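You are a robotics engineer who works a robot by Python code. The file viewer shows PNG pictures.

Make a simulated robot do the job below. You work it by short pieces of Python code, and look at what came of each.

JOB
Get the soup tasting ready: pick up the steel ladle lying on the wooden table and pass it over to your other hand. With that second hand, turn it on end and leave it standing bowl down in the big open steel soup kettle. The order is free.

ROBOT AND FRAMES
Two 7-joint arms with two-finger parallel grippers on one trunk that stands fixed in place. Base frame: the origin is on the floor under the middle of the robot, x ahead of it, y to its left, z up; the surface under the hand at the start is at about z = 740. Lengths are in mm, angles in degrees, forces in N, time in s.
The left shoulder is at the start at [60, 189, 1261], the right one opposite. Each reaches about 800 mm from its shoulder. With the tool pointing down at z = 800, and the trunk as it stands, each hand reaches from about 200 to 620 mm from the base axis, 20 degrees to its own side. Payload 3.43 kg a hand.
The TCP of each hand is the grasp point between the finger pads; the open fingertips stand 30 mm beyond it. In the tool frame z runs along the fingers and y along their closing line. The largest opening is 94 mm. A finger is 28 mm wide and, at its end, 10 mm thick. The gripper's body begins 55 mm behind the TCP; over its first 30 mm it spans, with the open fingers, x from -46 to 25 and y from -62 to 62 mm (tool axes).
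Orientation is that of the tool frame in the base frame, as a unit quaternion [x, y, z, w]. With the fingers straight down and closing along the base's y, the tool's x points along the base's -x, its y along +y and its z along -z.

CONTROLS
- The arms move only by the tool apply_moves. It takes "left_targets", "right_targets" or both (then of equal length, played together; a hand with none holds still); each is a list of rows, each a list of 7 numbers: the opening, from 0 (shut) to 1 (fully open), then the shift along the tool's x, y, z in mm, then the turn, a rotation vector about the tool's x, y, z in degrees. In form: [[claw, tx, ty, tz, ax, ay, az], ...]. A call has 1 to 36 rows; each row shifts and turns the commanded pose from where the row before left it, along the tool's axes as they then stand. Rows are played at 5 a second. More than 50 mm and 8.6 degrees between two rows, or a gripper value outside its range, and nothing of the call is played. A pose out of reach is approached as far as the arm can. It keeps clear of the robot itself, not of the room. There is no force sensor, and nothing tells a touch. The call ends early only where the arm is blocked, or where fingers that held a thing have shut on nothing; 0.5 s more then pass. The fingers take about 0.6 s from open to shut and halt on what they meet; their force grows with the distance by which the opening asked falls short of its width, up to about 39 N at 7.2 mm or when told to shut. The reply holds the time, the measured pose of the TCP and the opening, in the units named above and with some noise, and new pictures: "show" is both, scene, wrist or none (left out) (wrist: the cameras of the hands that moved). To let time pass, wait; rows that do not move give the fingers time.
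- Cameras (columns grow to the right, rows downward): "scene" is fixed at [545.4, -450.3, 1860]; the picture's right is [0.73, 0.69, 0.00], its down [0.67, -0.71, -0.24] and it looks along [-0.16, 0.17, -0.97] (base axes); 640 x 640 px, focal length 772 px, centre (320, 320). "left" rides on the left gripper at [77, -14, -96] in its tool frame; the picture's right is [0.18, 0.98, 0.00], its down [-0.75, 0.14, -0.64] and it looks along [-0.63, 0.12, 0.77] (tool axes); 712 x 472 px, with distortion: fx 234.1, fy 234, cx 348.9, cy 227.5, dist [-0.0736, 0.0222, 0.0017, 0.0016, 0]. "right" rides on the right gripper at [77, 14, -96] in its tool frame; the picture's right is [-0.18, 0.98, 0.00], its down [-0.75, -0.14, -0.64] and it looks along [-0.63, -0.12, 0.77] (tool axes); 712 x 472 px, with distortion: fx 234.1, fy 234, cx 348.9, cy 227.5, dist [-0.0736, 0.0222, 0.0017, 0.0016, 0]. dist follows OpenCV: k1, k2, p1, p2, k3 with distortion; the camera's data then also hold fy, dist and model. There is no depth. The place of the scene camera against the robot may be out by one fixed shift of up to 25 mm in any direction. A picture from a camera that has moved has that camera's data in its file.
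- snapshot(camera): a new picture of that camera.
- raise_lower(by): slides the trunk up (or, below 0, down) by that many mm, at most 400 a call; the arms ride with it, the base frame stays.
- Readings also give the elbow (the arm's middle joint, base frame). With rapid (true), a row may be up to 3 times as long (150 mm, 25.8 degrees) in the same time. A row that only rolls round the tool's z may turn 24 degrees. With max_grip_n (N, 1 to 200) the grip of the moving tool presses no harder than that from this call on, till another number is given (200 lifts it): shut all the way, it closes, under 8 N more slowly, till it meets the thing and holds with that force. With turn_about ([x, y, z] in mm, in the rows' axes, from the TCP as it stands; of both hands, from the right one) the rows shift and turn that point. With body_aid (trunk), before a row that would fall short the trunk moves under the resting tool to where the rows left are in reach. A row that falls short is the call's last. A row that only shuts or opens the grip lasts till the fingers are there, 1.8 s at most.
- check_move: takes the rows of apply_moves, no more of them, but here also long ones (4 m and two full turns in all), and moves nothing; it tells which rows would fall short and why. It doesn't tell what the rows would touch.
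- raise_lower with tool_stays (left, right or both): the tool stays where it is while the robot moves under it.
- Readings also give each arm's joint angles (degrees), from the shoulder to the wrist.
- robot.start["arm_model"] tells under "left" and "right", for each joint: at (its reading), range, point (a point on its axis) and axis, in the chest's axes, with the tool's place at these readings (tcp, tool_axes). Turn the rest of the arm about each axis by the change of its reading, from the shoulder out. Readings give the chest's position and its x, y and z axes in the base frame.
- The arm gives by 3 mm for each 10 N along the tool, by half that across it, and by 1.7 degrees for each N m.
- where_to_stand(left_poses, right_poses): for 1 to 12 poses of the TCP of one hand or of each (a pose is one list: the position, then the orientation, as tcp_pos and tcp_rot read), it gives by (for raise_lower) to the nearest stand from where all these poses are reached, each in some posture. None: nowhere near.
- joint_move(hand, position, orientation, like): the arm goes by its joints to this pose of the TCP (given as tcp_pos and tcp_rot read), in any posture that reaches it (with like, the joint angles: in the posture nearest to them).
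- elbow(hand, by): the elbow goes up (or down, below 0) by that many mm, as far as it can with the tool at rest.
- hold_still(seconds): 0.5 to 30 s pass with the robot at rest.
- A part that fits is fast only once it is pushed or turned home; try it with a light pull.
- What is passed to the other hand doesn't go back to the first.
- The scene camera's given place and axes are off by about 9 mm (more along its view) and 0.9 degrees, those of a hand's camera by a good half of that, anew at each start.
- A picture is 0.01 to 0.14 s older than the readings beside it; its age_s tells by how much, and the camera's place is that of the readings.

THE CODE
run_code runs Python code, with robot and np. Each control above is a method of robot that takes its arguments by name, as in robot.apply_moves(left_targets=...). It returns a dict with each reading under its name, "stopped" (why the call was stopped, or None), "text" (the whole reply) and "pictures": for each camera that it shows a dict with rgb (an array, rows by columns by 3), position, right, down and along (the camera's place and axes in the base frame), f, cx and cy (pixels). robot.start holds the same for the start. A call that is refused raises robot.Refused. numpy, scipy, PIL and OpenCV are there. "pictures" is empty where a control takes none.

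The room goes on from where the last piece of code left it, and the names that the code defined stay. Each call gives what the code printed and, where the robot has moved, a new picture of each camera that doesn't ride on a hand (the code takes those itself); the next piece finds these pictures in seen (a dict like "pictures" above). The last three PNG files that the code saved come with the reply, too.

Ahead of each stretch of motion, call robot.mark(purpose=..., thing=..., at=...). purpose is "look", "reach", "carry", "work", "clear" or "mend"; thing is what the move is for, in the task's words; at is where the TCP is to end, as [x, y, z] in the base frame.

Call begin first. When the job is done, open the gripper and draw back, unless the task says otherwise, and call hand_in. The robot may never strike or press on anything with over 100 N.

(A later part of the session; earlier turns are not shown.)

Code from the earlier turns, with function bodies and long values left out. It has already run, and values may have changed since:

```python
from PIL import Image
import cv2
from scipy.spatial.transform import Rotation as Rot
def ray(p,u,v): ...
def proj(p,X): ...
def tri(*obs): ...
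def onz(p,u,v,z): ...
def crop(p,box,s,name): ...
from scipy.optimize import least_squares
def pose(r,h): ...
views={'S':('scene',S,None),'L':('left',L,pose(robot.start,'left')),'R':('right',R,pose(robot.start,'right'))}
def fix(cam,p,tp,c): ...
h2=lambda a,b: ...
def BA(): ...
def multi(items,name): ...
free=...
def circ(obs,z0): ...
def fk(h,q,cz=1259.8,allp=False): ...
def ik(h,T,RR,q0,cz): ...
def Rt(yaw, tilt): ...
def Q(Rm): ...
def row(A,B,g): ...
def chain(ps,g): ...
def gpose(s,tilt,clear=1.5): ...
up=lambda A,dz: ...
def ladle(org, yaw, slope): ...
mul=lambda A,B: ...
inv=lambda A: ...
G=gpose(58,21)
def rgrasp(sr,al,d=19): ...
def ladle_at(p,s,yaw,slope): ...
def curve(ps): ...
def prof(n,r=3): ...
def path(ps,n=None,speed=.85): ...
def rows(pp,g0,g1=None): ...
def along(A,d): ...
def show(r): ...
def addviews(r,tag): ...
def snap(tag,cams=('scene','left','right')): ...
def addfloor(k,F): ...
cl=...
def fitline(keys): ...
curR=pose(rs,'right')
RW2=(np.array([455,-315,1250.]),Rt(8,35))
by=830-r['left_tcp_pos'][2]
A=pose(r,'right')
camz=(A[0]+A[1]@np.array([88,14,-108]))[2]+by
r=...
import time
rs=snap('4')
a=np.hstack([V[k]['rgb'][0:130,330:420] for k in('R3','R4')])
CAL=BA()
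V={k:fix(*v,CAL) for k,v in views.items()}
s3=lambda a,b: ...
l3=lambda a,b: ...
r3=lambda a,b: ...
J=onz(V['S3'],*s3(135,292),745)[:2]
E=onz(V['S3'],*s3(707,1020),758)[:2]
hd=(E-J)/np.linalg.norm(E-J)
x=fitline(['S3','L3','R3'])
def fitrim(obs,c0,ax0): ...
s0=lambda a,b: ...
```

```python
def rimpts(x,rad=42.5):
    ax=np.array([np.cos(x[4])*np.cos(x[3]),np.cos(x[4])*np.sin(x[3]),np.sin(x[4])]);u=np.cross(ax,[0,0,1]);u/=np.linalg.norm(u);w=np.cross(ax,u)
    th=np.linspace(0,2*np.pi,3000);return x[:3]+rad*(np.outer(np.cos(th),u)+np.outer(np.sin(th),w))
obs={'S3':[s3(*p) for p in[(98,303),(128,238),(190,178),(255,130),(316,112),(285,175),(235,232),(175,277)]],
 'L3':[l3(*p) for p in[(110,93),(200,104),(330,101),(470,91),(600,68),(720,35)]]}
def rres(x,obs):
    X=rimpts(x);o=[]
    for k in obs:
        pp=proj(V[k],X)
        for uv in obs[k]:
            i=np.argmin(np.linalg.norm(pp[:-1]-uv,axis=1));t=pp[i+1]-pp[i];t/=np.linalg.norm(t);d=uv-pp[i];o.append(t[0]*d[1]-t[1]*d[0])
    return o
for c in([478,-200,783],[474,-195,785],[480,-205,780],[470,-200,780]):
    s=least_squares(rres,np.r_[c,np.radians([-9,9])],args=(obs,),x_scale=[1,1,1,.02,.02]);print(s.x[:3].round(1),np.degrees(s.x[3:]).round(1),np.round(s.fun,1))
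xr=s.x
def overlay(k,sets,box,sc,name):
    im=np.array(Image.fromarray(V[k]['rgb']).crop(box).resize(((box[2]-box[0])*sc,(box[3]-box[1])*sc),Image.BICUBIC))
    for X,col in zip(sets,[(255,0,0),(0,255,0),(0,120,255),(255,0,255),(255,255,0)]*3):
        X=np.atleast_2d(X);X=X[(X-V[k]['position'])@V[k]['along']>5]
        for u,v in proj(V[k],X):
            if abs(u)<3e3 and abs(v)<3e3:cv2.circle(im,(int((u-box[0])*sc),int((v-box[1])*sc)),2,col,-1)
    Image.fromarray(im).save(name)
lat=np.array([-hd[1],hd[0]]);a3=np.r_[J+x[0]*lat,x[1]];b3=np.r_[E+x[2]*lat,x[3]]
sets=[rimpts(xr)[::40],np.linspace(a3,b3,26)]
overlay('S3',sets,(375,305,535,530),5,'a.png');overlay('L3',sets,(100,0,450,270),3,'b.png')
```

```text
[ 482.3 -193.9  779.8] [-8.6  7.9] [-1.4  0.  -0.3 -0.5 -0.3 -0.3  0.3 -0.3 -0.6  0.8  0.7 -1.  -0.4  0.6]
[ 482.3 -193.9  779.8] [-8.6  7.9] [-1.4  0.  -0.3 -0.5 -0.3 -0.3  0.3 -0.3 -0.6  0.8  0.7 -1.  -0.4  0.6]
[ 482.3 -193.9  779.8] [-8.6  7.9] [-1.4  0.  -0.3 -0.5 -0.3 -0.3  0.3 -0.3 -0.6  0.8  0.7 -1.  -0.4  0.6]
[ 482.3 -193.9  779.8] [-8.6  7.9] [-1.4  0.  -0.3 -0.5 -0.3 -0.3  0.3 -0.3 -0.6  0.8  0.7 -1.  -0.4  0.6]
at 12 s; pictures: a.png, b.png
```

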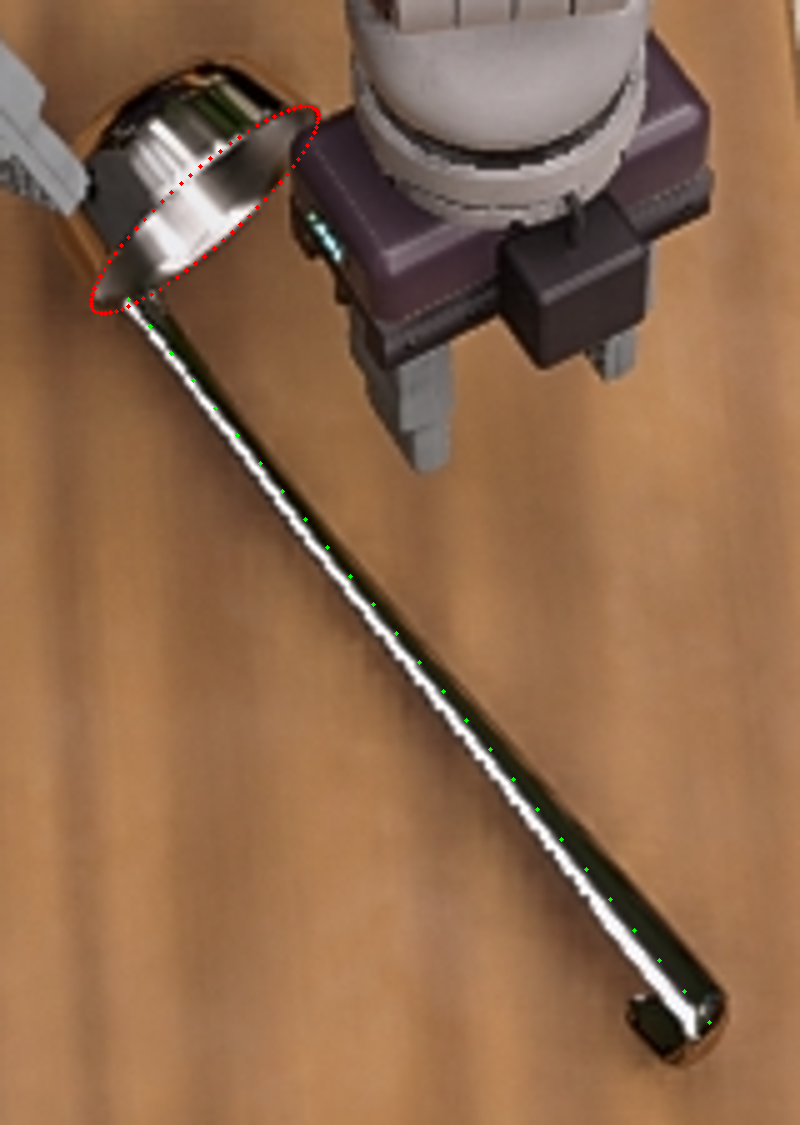

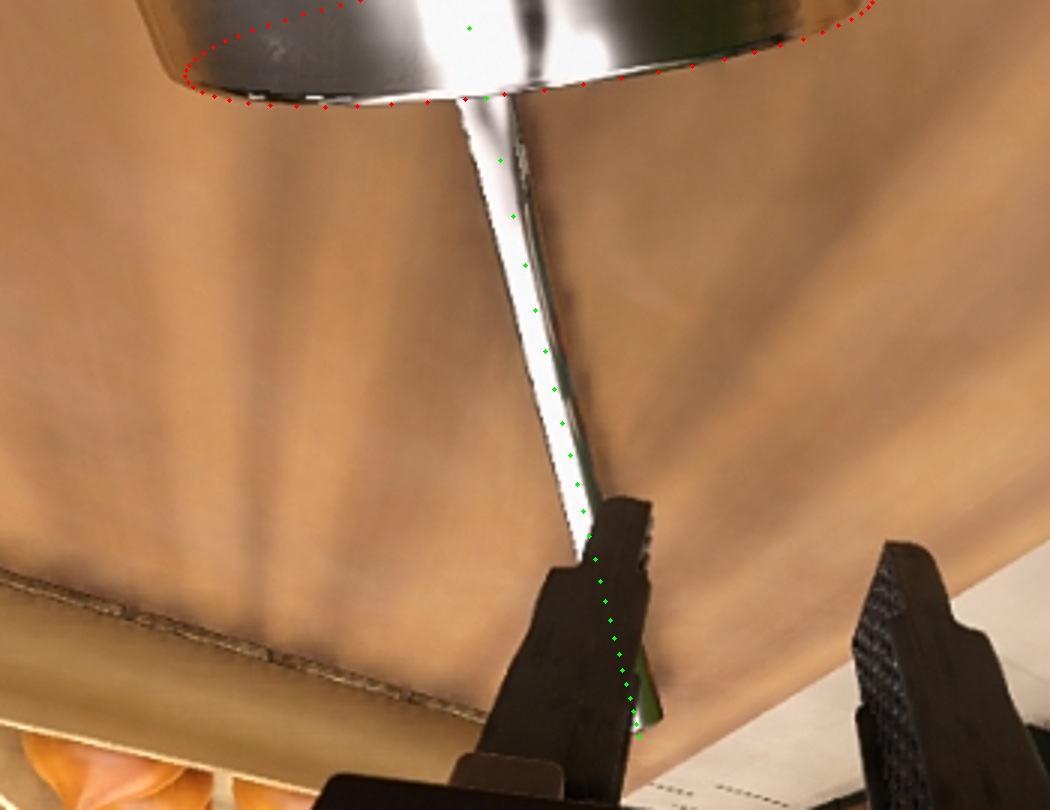

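```python
J=a3[:2].copy();E=b3[:2].copy();hd=(E-J)/np.linalg.norm(E-J);yaw0=np.degrees(np.arctan2(hd[1],hd[0]))
def gpose2(s,pitch,roll,ztip,latoff=0):
    Rm=(Rot.from_euler('z',yaw0,degrees=True)*Rot.from_euler('x',-roll,degrees=True)*Rot.from_euler('y',180-pitch,degrees=True)).as_matrix()
    tip=np.r_[J+s*hd+latoff*np.array([-hd[1],hd[0]]),ztip];return tip-30*Rm[:,2],Rm
G=gpose2(72,15.5,8,746)
PG=along(G,-26);cur=pose(rs,'left')
print(G[0],G[1][:,2],ik('left',*G,np.array(rs['left_joint angles']),1050.7))
rr=rows(path([cur,PG],6),.5,.36)
c=robot.check_move(left_targets=rr+[row(PG,up(G,-4),.36)]);print(c['text'])
if c['text'].startswith('every'):
    robot.mark(purpose='reach',thing='steel ladle',at=[float(v) for v in G[0].round()])
    r=robot.apply_moves(left_targets=rr);show(r);print(PG[0])
    rs=snap('5')
```

```text
[ 543.77691621 -227.86820016  774.62757404] [ 0.23560914 -0.18409389 -0.95425247] (array([-41.10700623,  80.66016348,   2.62659003,  33.34106691,  -1.23291783,  46.04635419,  31.57029004]), np.float64(0.017839523966833394))
every row is in reach
stopped None
time_s 13.9
left_tcp_pos [538.1, -222.0, 796.5]
left_tcp_rot [0.089, 0.985, -0.082, 0.126]
left_gripper_width 33.1
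left_joint angles [-40.9, 72.6, 6.7, 39.4, -1.0, 44.0, 31.2]
left_elbow [296.9, -19.5, 1095.6]
right_tcp_pos [454.4, -314.3, 1072.9]
right_tcp_rot [-0.065, 0.951, 0.022, 0.3]
right_gripper_width 56.0
right_joint angles [26.8, -9.1, 28.0, 101.0, 34.6, 35.1, -58.9]
right_elbow [113.1, -215.5, 1348.9]
left joints allow a turn about the tool's z of [200.0, -140.0]
trunk travel left (down, up) [-624.0, 366.0]
chest position [1.3, -2.2, 1050.7]
[ 537.65107854 -223.08175903  799.4381382 ]
at 14 s; pictures: scene, scene.png, left.png, right.png
```

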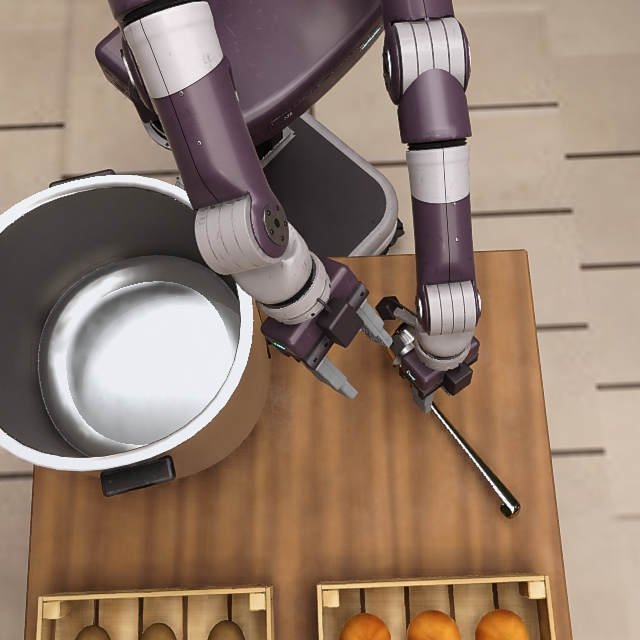

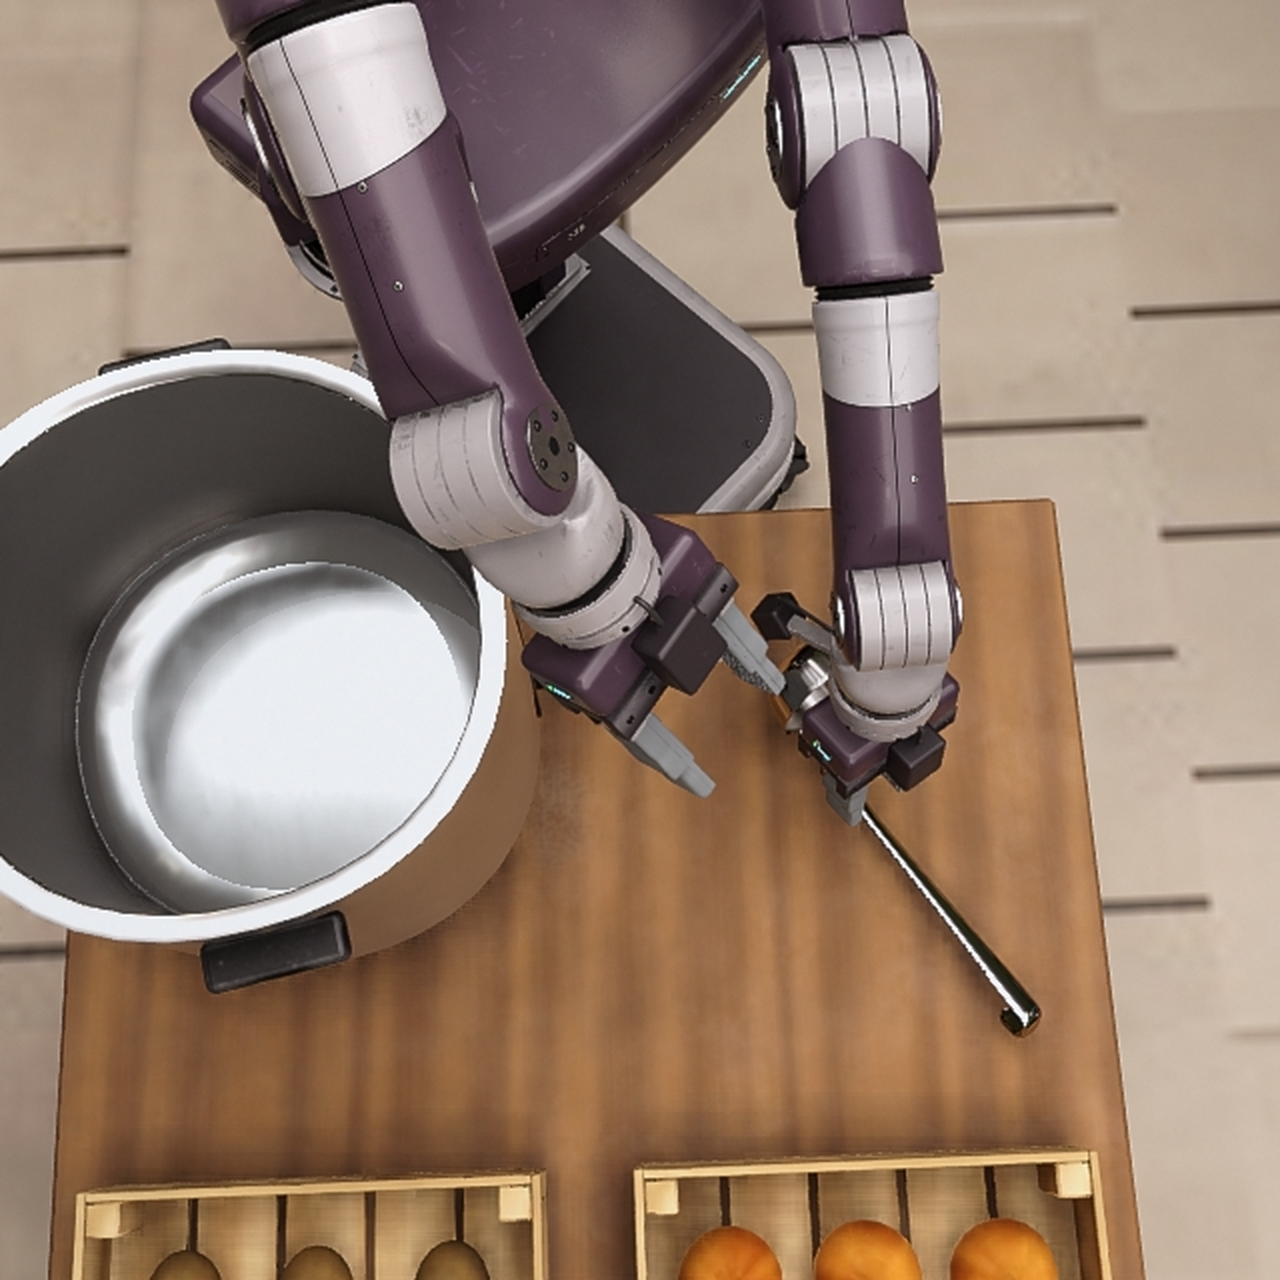

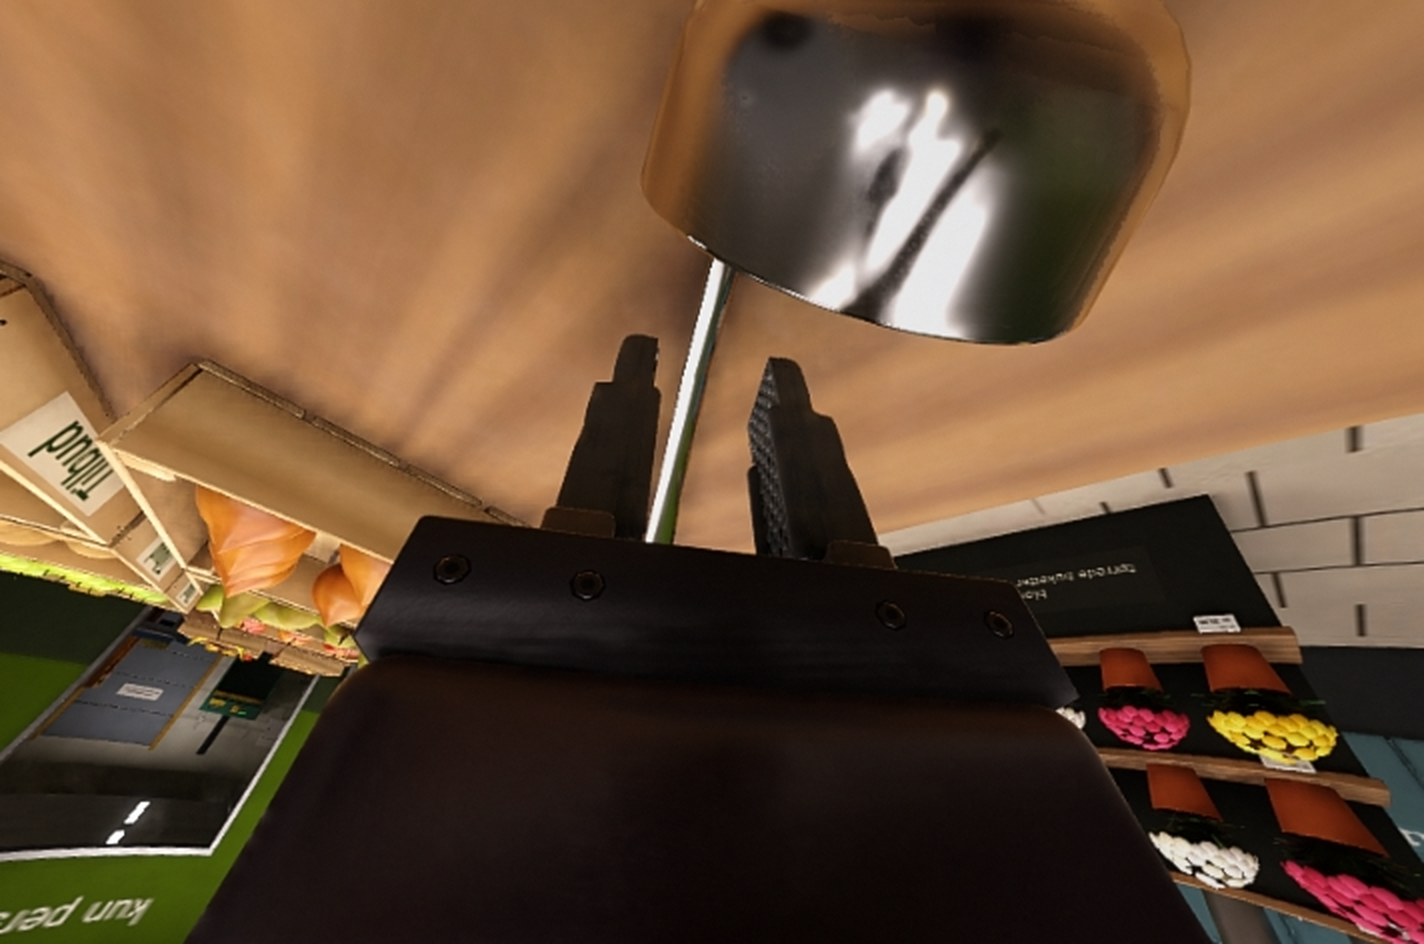

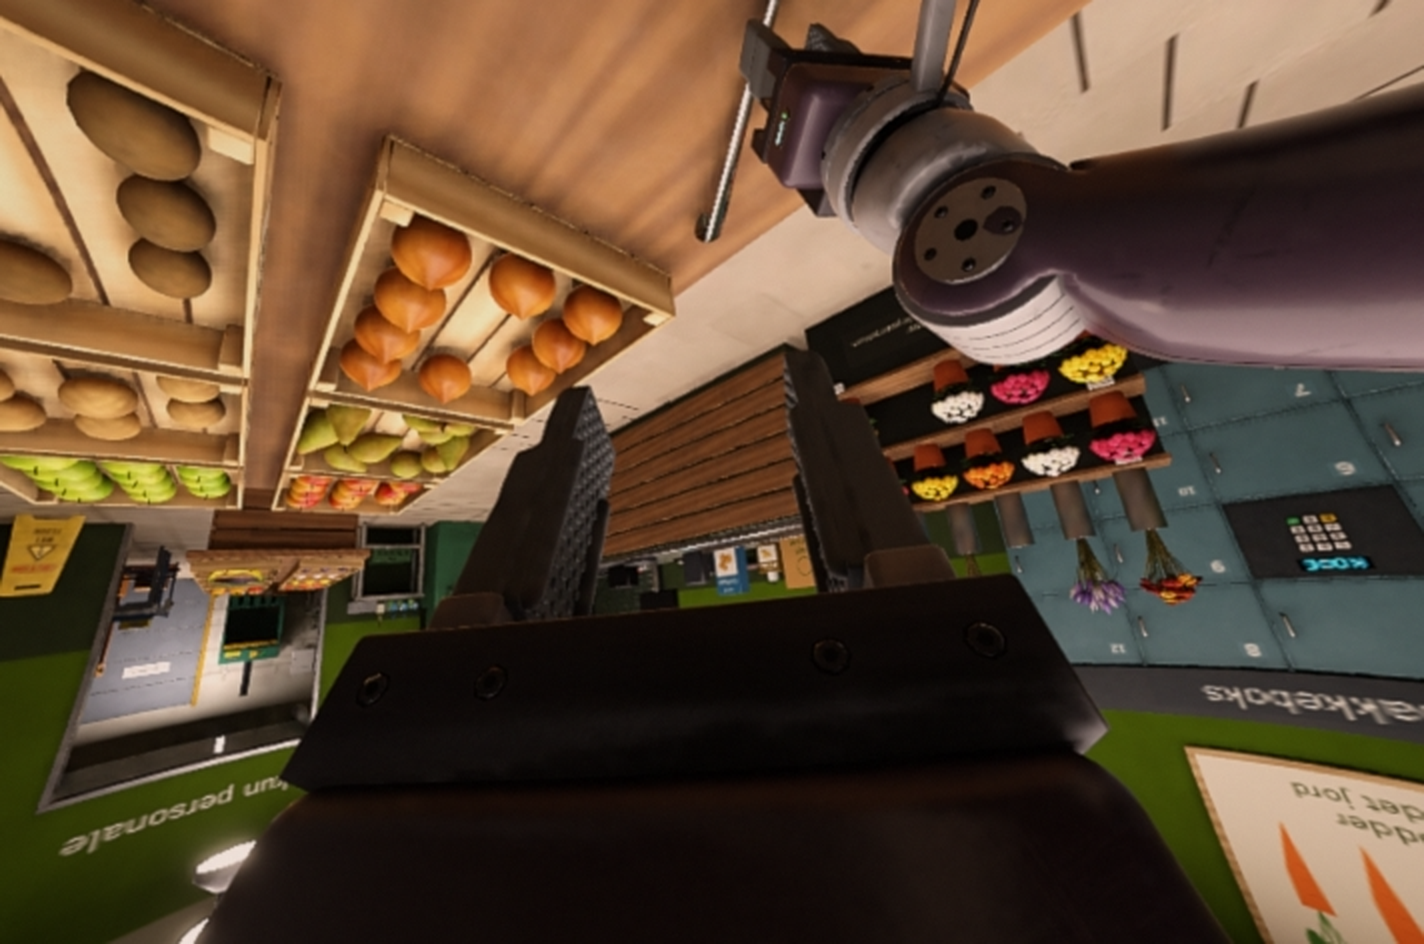

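```python
cl['L5']=[h2(*p) for p in[(723,272),(706,330),(686,400),(671,470),(658,535)]]
x=fitline(['L3','L5']);x=fitline(['L3','L5','S3','R3'])
obs['L5']=[h2(*p) for p in[(660,214),(700,248),(780,291),(880,325),(980,343),(1050,341)]]
s=least_squares(rres,xr,args=(obs,),x_scale=[1,1,1,.02,.02]);print(s.x[:3].round(1),np.degrees(s.x[3:]).round(1),np.round(s.fun,1));xr=s.x
def warp(k,z,xs,ys):
    Xg,Yg=np.meshgrid(xs,ys);uv=proj(V[k],np.c_[Xg.ravel(),Yg.ravel(),np.full(Xg.size,z)]).reshape(Xg.shape+(2,)).astype(np.float32)-.5
    g=np.log(cv2.remap(V[k]['rgb'].astype(np.float32).mean(2),uv[...,0],uv[...,1],cv2.INTER_LINEAR)+1)
    g=cv2.GaussianBlur(g,(0,0),1.5)-cv2.GaussianBlur(g,(0,0),7);g=g[8:-8,8:-8];return (g-g.mean())/g.std()
for a,b in[('L3','L5'),('L2','L5'),('R3','L5'),('S','L5')]:
    zs=np.arange(728,752,.5);n=[(warp(a,z,np.arange(510,620),np.arange(-380,-280))*warp(b,z,np.arange(510,620),np.arange(-380,-280))).mean() for z in zs];print(a,b,zs[np.argmax(n)],round(max(n),3))
crop(V['L5'],(290,110,420,280),7,'a.png')
```

```text
['L3', 'L5'] [ 59.7 897.5  59.7 915.5] [0. 0. 0. 0. 0. 0. 0. 0. 0. 0.]
['L3', 'L5', 'S3', 'R3'] [ 18.7 764.1  15.8 739.3] [-14.1 -15.5 -17.4 -19.7 -23.   61.6  53.   37.7  16.5 -21.9  -9.5  -9.5  -8.5  -6.9  -5.7  -4.2 -19.9 -19.  -16.9 -13.9  -8.7  -4.5]
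[ 494.3 -163.5  836.5] [-38.6  39.7] [ 30.2  17.3   0.4 -14.8 -23.1 -12.1   2.1  16.   15.7  -1.  -26.6 -23.3   0.   26.4  -4.5   2.7   6.8   5.2   1.1   3.6]
L3 L5 751.5 0.251
L2 L5 728.0 -0.015
R3 L5 750.0 0.041
S L5 728.0 0.12
at 14 s; pictures: a.png
```

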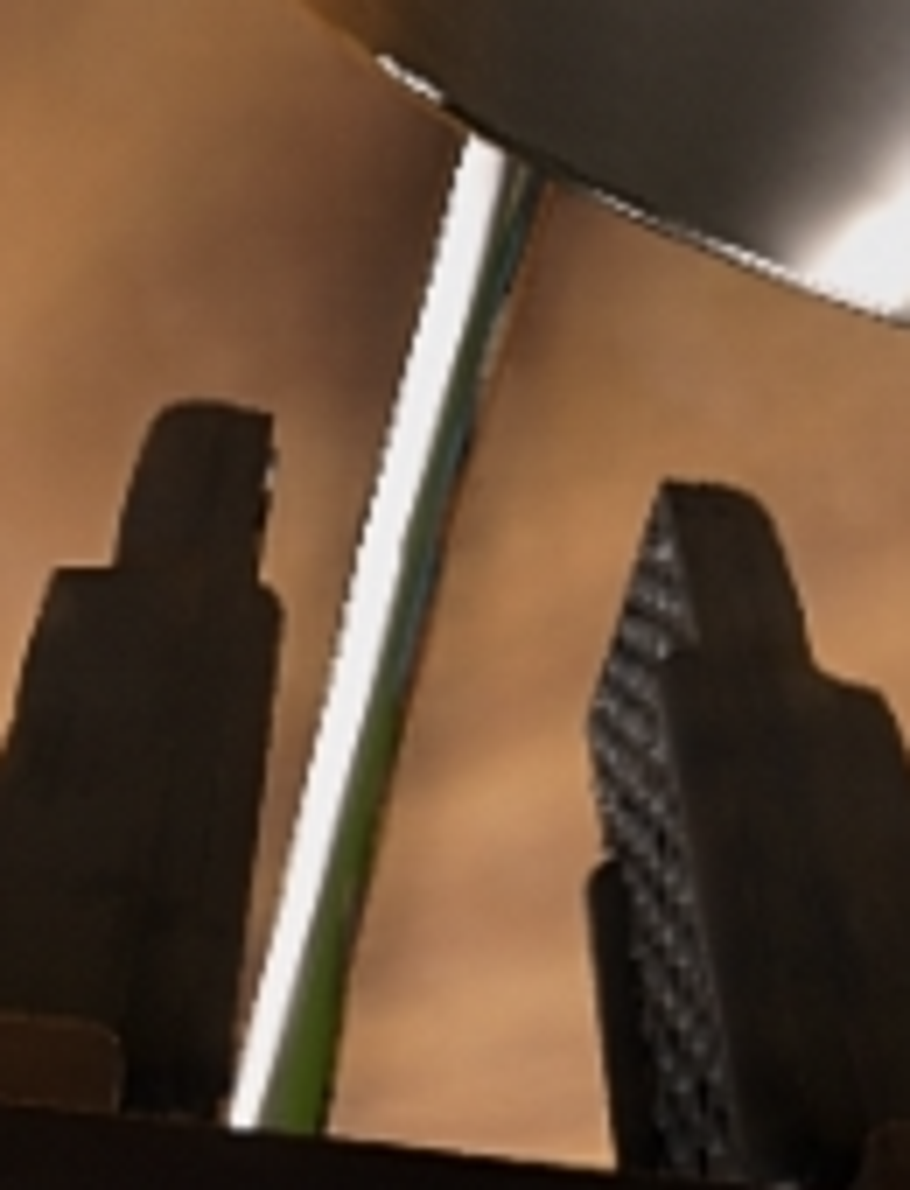

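```python
last=r;rs=snap('5');print(V['L5']['position'],views['L5'][1]['position'])
l5=lambda a,b:(290+a/7,110+b/7)
cl['L5']=[l5(*p) for p in[(500,190),(445,400),(392,600),(337,830),(282,1110)]]
x=fitline(['L3','L5']);x=fitline(['L3','L5','S3','R3'])
s=least_squares(rres,np.r_[482,-194,780,-.15,.14],args=(obs,),x_scale=[1,1,1,.02,.02]);print(s.x[:3].round(1),np.degrees(s.x[3:]).round(1),np.round(s.fun,1));xr=s.x
for a,b in[('L3','L5'),('L2','L5'),('R3','L5'),('S','L5')]:
    zs=np.arange(728,752,.5);n=[(warp(a,z,np.arange(510,620),np.arange(-380,-280))*warp(b,z,np.arange(510,620),np.arange(-380,-280))).mean() for z in zs];print(a,b,zs[np.argmax(n)],round(max(n),3))
```

```text
[ 437.01623389 -207.82949209  871.64595168] [ 440.7 -204.3  873.3]
['L3', 'L5'] [ -0.1 738.6   2.7 773.8] [ 0.   0.  -0.1  0.   0.1  0.9  0.2 -0.8 -1.2  0.9]
['L3', 'L5', 'S3', 'R3'] [ -0.1 740.7   1.5 762.2] [ 0.6  0.3 -0.3 -0.7 -1.4  1.1  0.5 -0.3 -0.5  2.1  0.9  0.1 -0.1  0.2  0.   0.3  0.5 -0.7 -1.3 -1.6 -0.5  0.5]
[ 482.6 -194.4  776.8] [-9.   7.3] [-1.7  0.5  0.5  0.5  0.6 -0.6  0.1 -0.5 -4.5 -1.1 -0.2 -1.3 -0.5  0.3  1.5  1.7  1.5  1.5  1.  -0.7]
L3 L5 741.0 0.38
L2 L5 743.0 0.015
R3 L5 728.0 0.014
S L5 739.0 0.373
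at 14 s; pictures: scene.png, left.png, right.png
```

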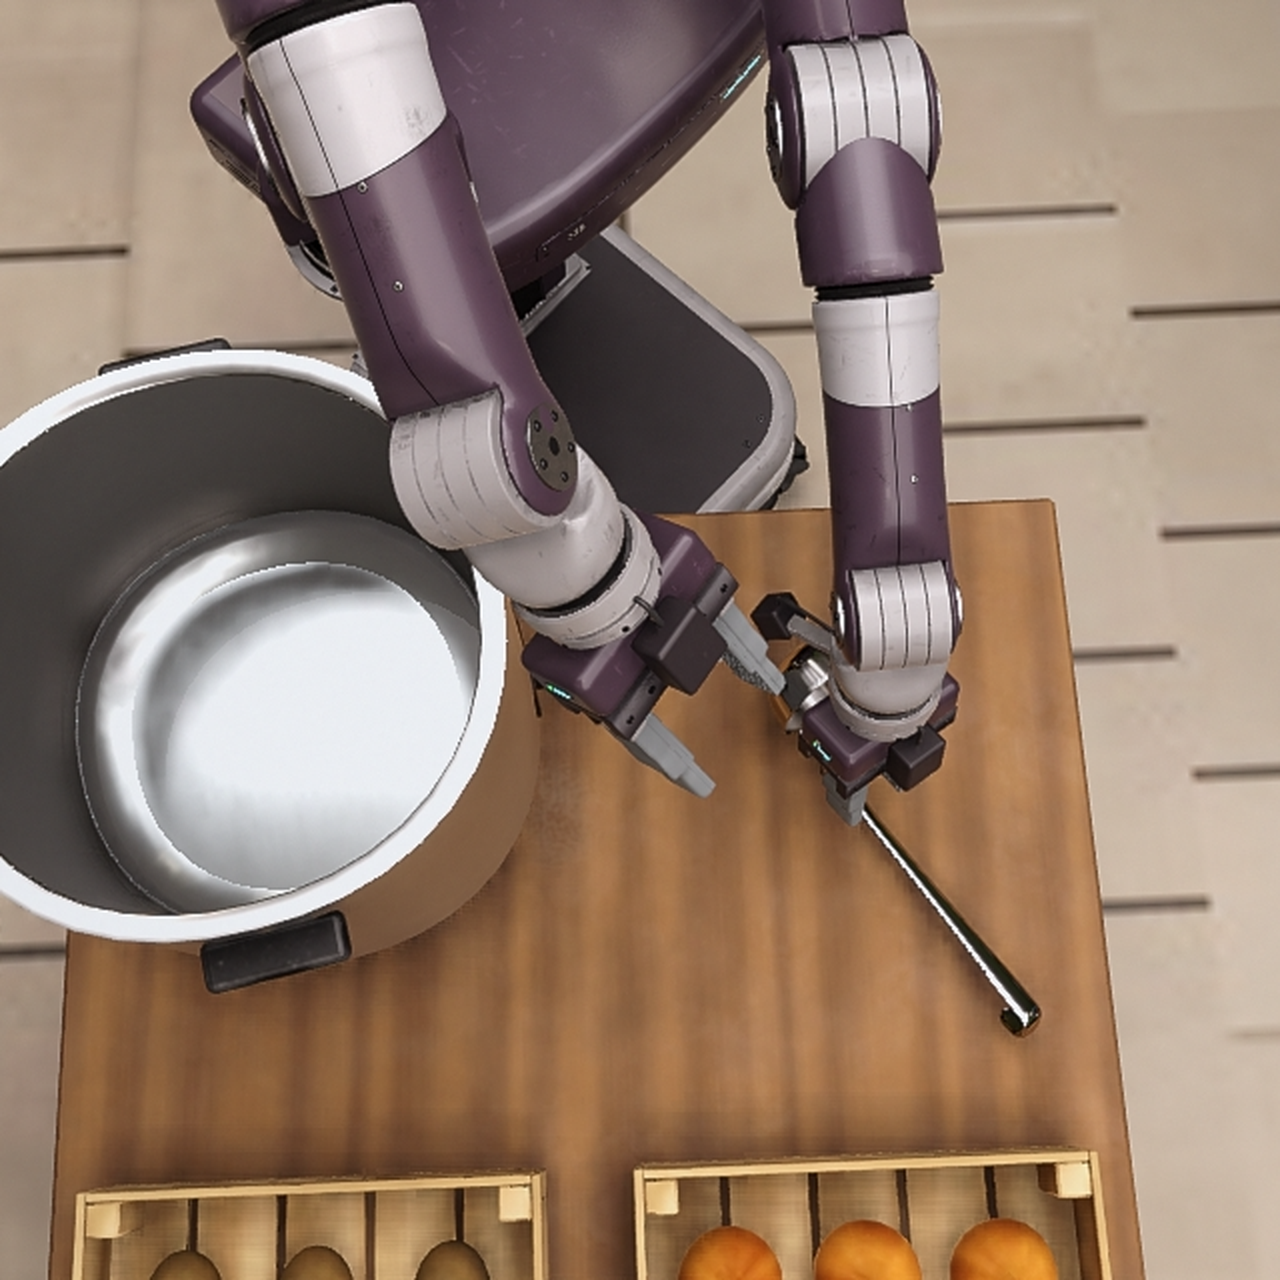

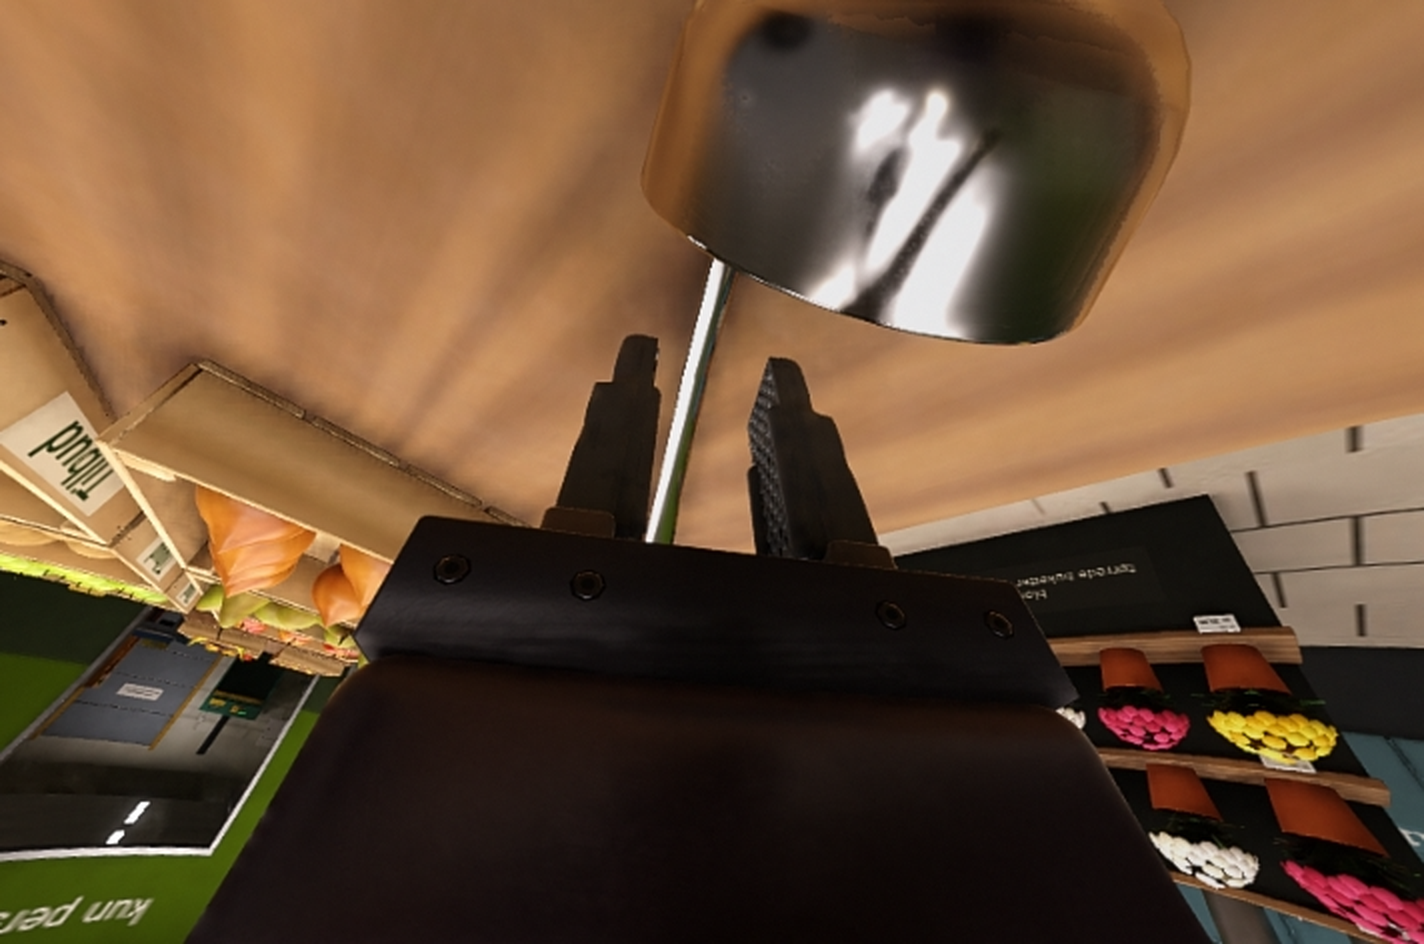

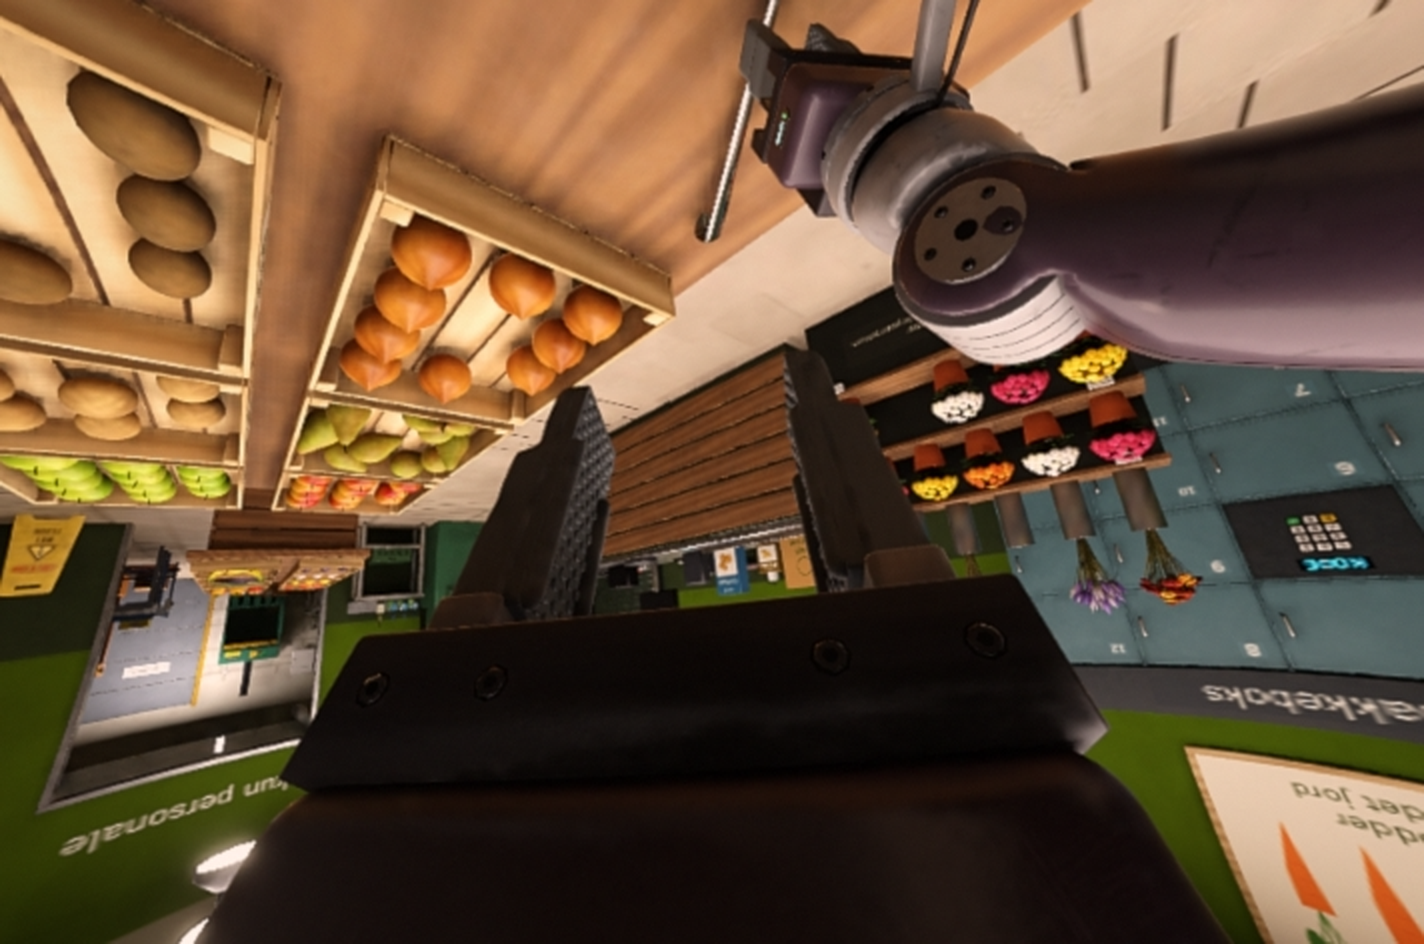

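```python
def mv(**kw):
    global last
    last=robot.apply_moves(**kw);show(last);return last
cur=pose(last,'left');G=gpose2(72,15.5,8,744.7,0.5)
rr=rows(path([cur,G],5),.36,.25)+[[0,0,0,0,0,0,0]]*2
robot.mark(purpose='reach',thing='steel ladle',at=[float(v) for v in G[0].round()])
r=mv(left_targets=rr);print(G[0]);rs=snap('6')
```

```text
stopped None
time_s 16.0
left_tcp_pos [543.6, -228.2, 776.6]
left_tcp_rot [0.088, 0.984, -0.082, 0.13]
left_gripper_width 10.6
left_joint angles [-41.1, 79.9, 3.7, 33.3, -1.7, 45.5, 31.8]
left_elbow [299.3, -17.4, 1064.1]
right_tcp_pos [454.4, -314.3, 1072.9]
right_tcp_rot [-0.065, 0.951, 0.022, 0.3]
right_gripper_width 56.0
right_joint angles [26.8, -9.0, 28.0, 101.0, 34.6, 35.1, -58.9]
right_elbow [113.1, -215.5, 1348.9]
left joints allow a turn about the tool's z of [200.0, -140.0]
trunk travel left (down, up) [-624.0, 366.0]
chest position [1.2, -2.2, 1050.7]
[ 543.87534257 -227.37798362  773.32757404]
at 16 s; pictures: scene, scene.png, left.png, right.png
```

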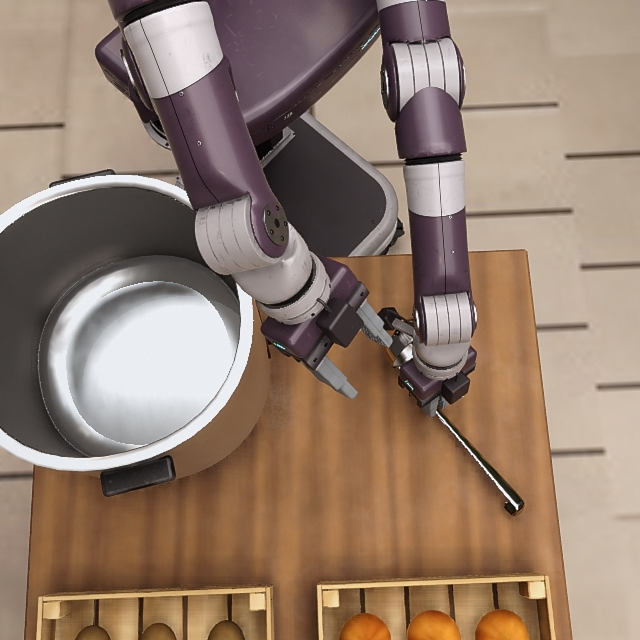

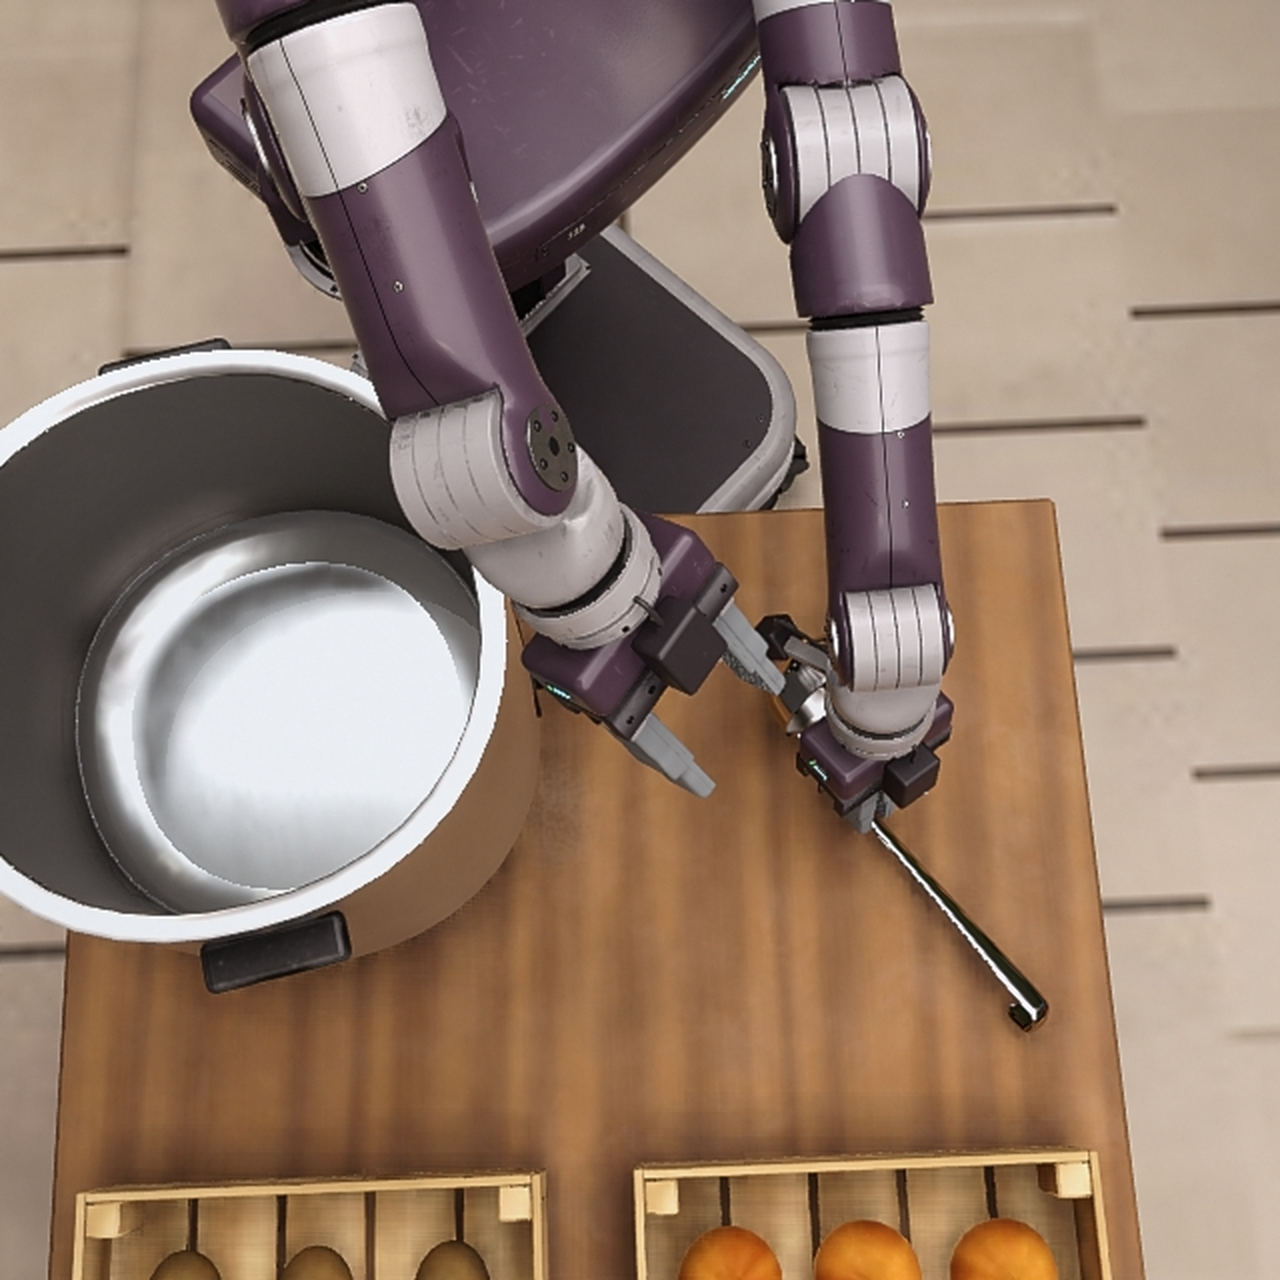

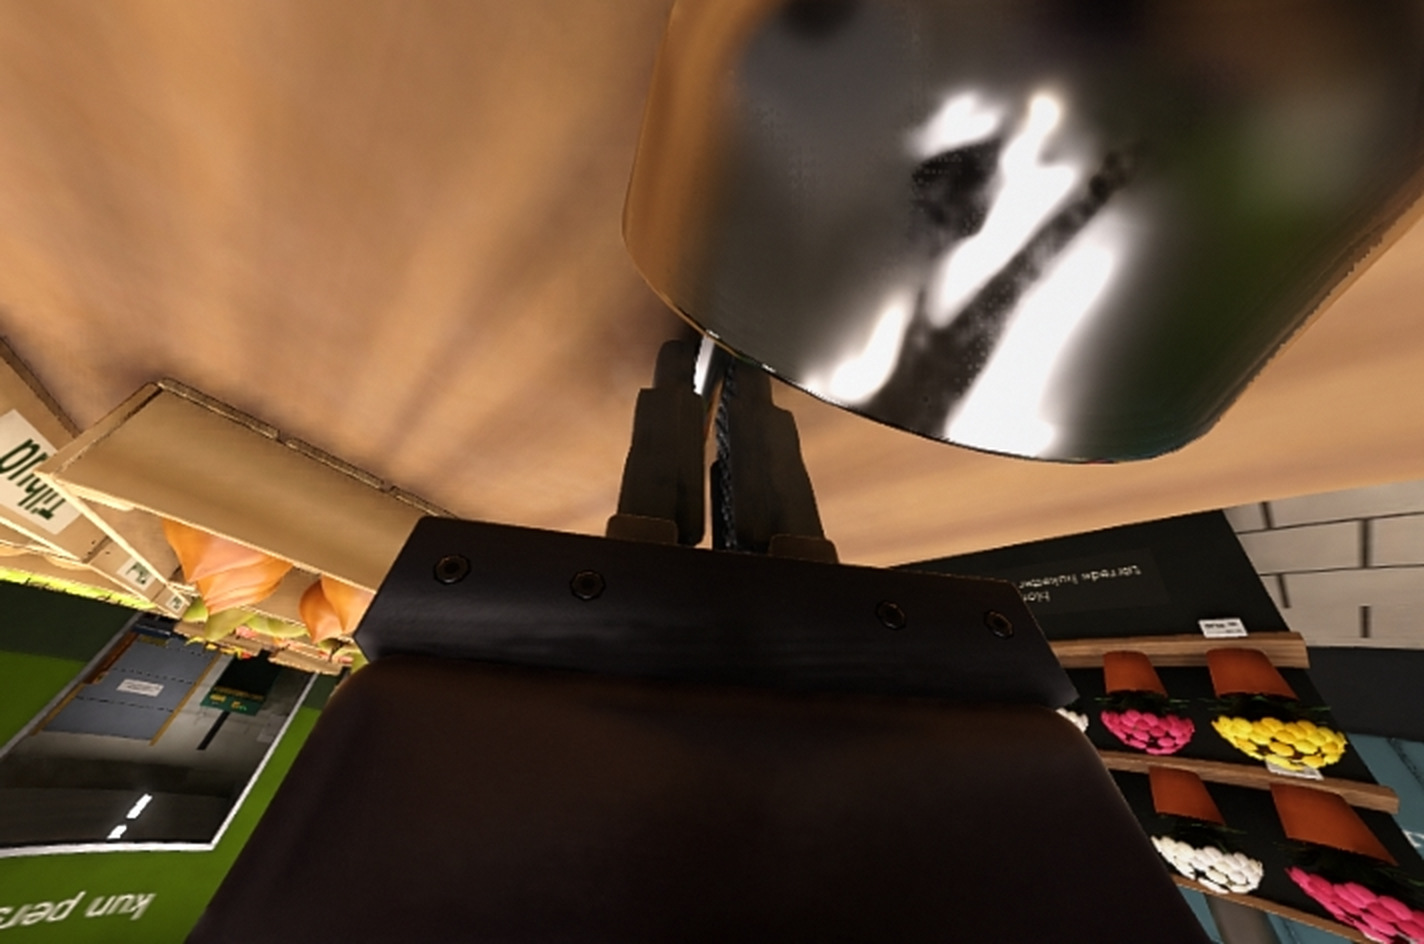

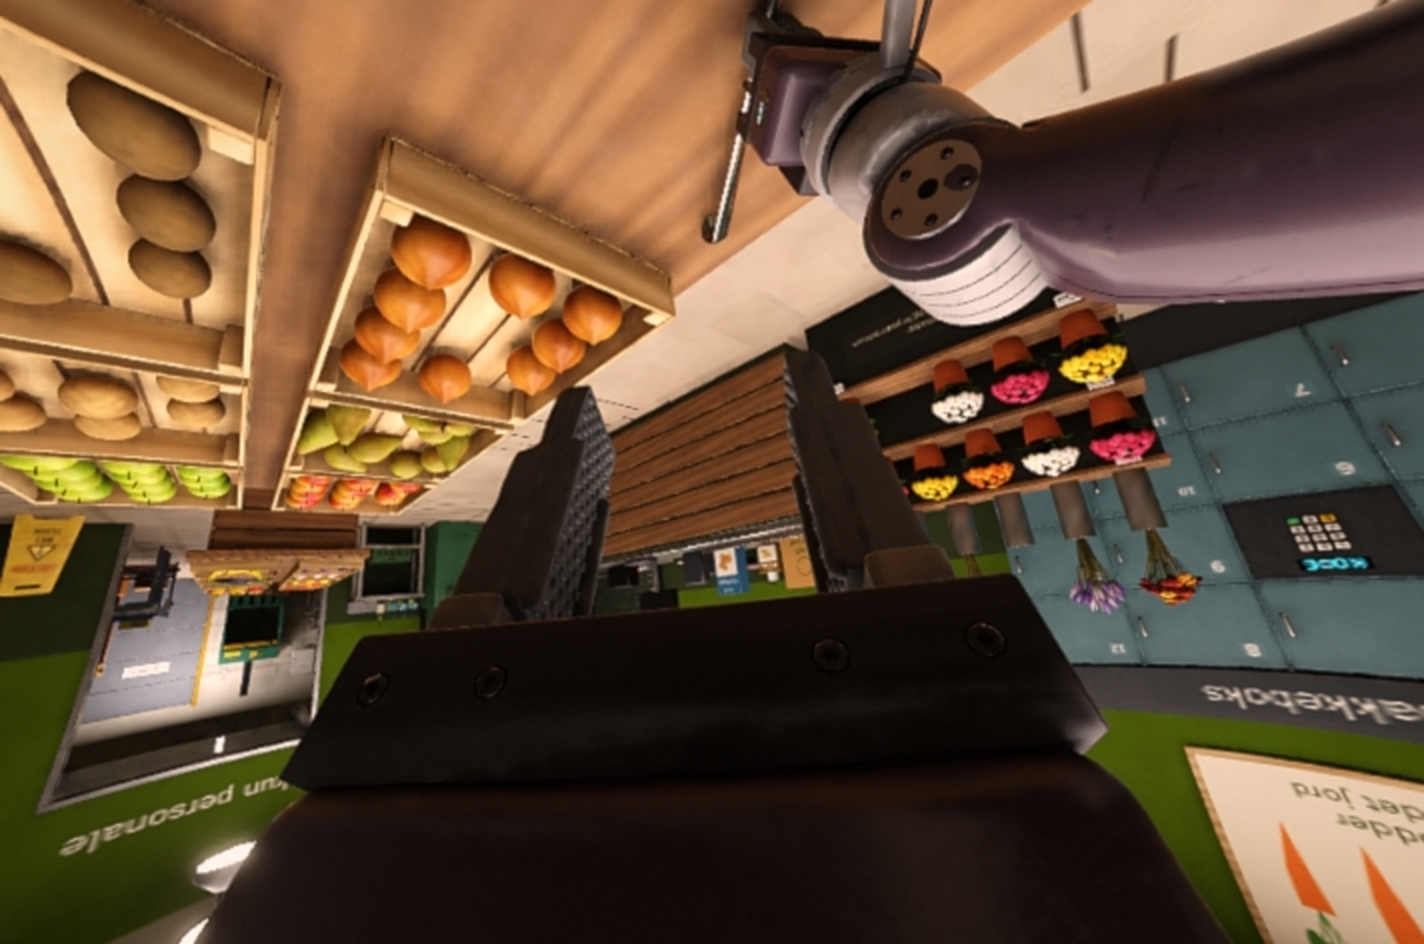

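```python
cur=pose(last,'left');A=(cur[0]+[-14,14,45],cur[1])
robot.mark(purpose='carry',thing='steel ladle',at=[float(v) for v in A[0].round()])
r=mv(left_targets=rows(path([cur,A],5),0));print(A[0]);rs=snap('7')
```

```text
stopped None
time_s 17.4
left_tcp_pos [530.1, -213.5, 819.0]
left_tcp_rot [0.087, 0.984, -0.082, 0.129]
left_gripper_width 2.9
left_joint angles [-40.9, 64.4, 10.6, 46.5, -1.6, 40.8, 31.9]
left_elbow [291.0, -13.2, 1126.5]
right_tcp_pos [454.5, -314.3, 1073.0]
right_tcp_rot [-0.065, 0.951, 0.022, 0.3]
right_gripper_width 56.0
right_joint angles [26.8, -9.0, 28.0, 101.0, 34.6, 35.2, -58.9]
right_elbow [113.1, -215.5, 1348.9]
left joints allow a turn about the tool's z of [200.0, -140.0]
trunk travel left (down, up) [-624.0, 366.0]
chest position [1.3, -2.2, 1050.6]
[ 529.6 -214.2  821.6]
at 17 s; pictures: scene, scene.png, left.png, right.png
```

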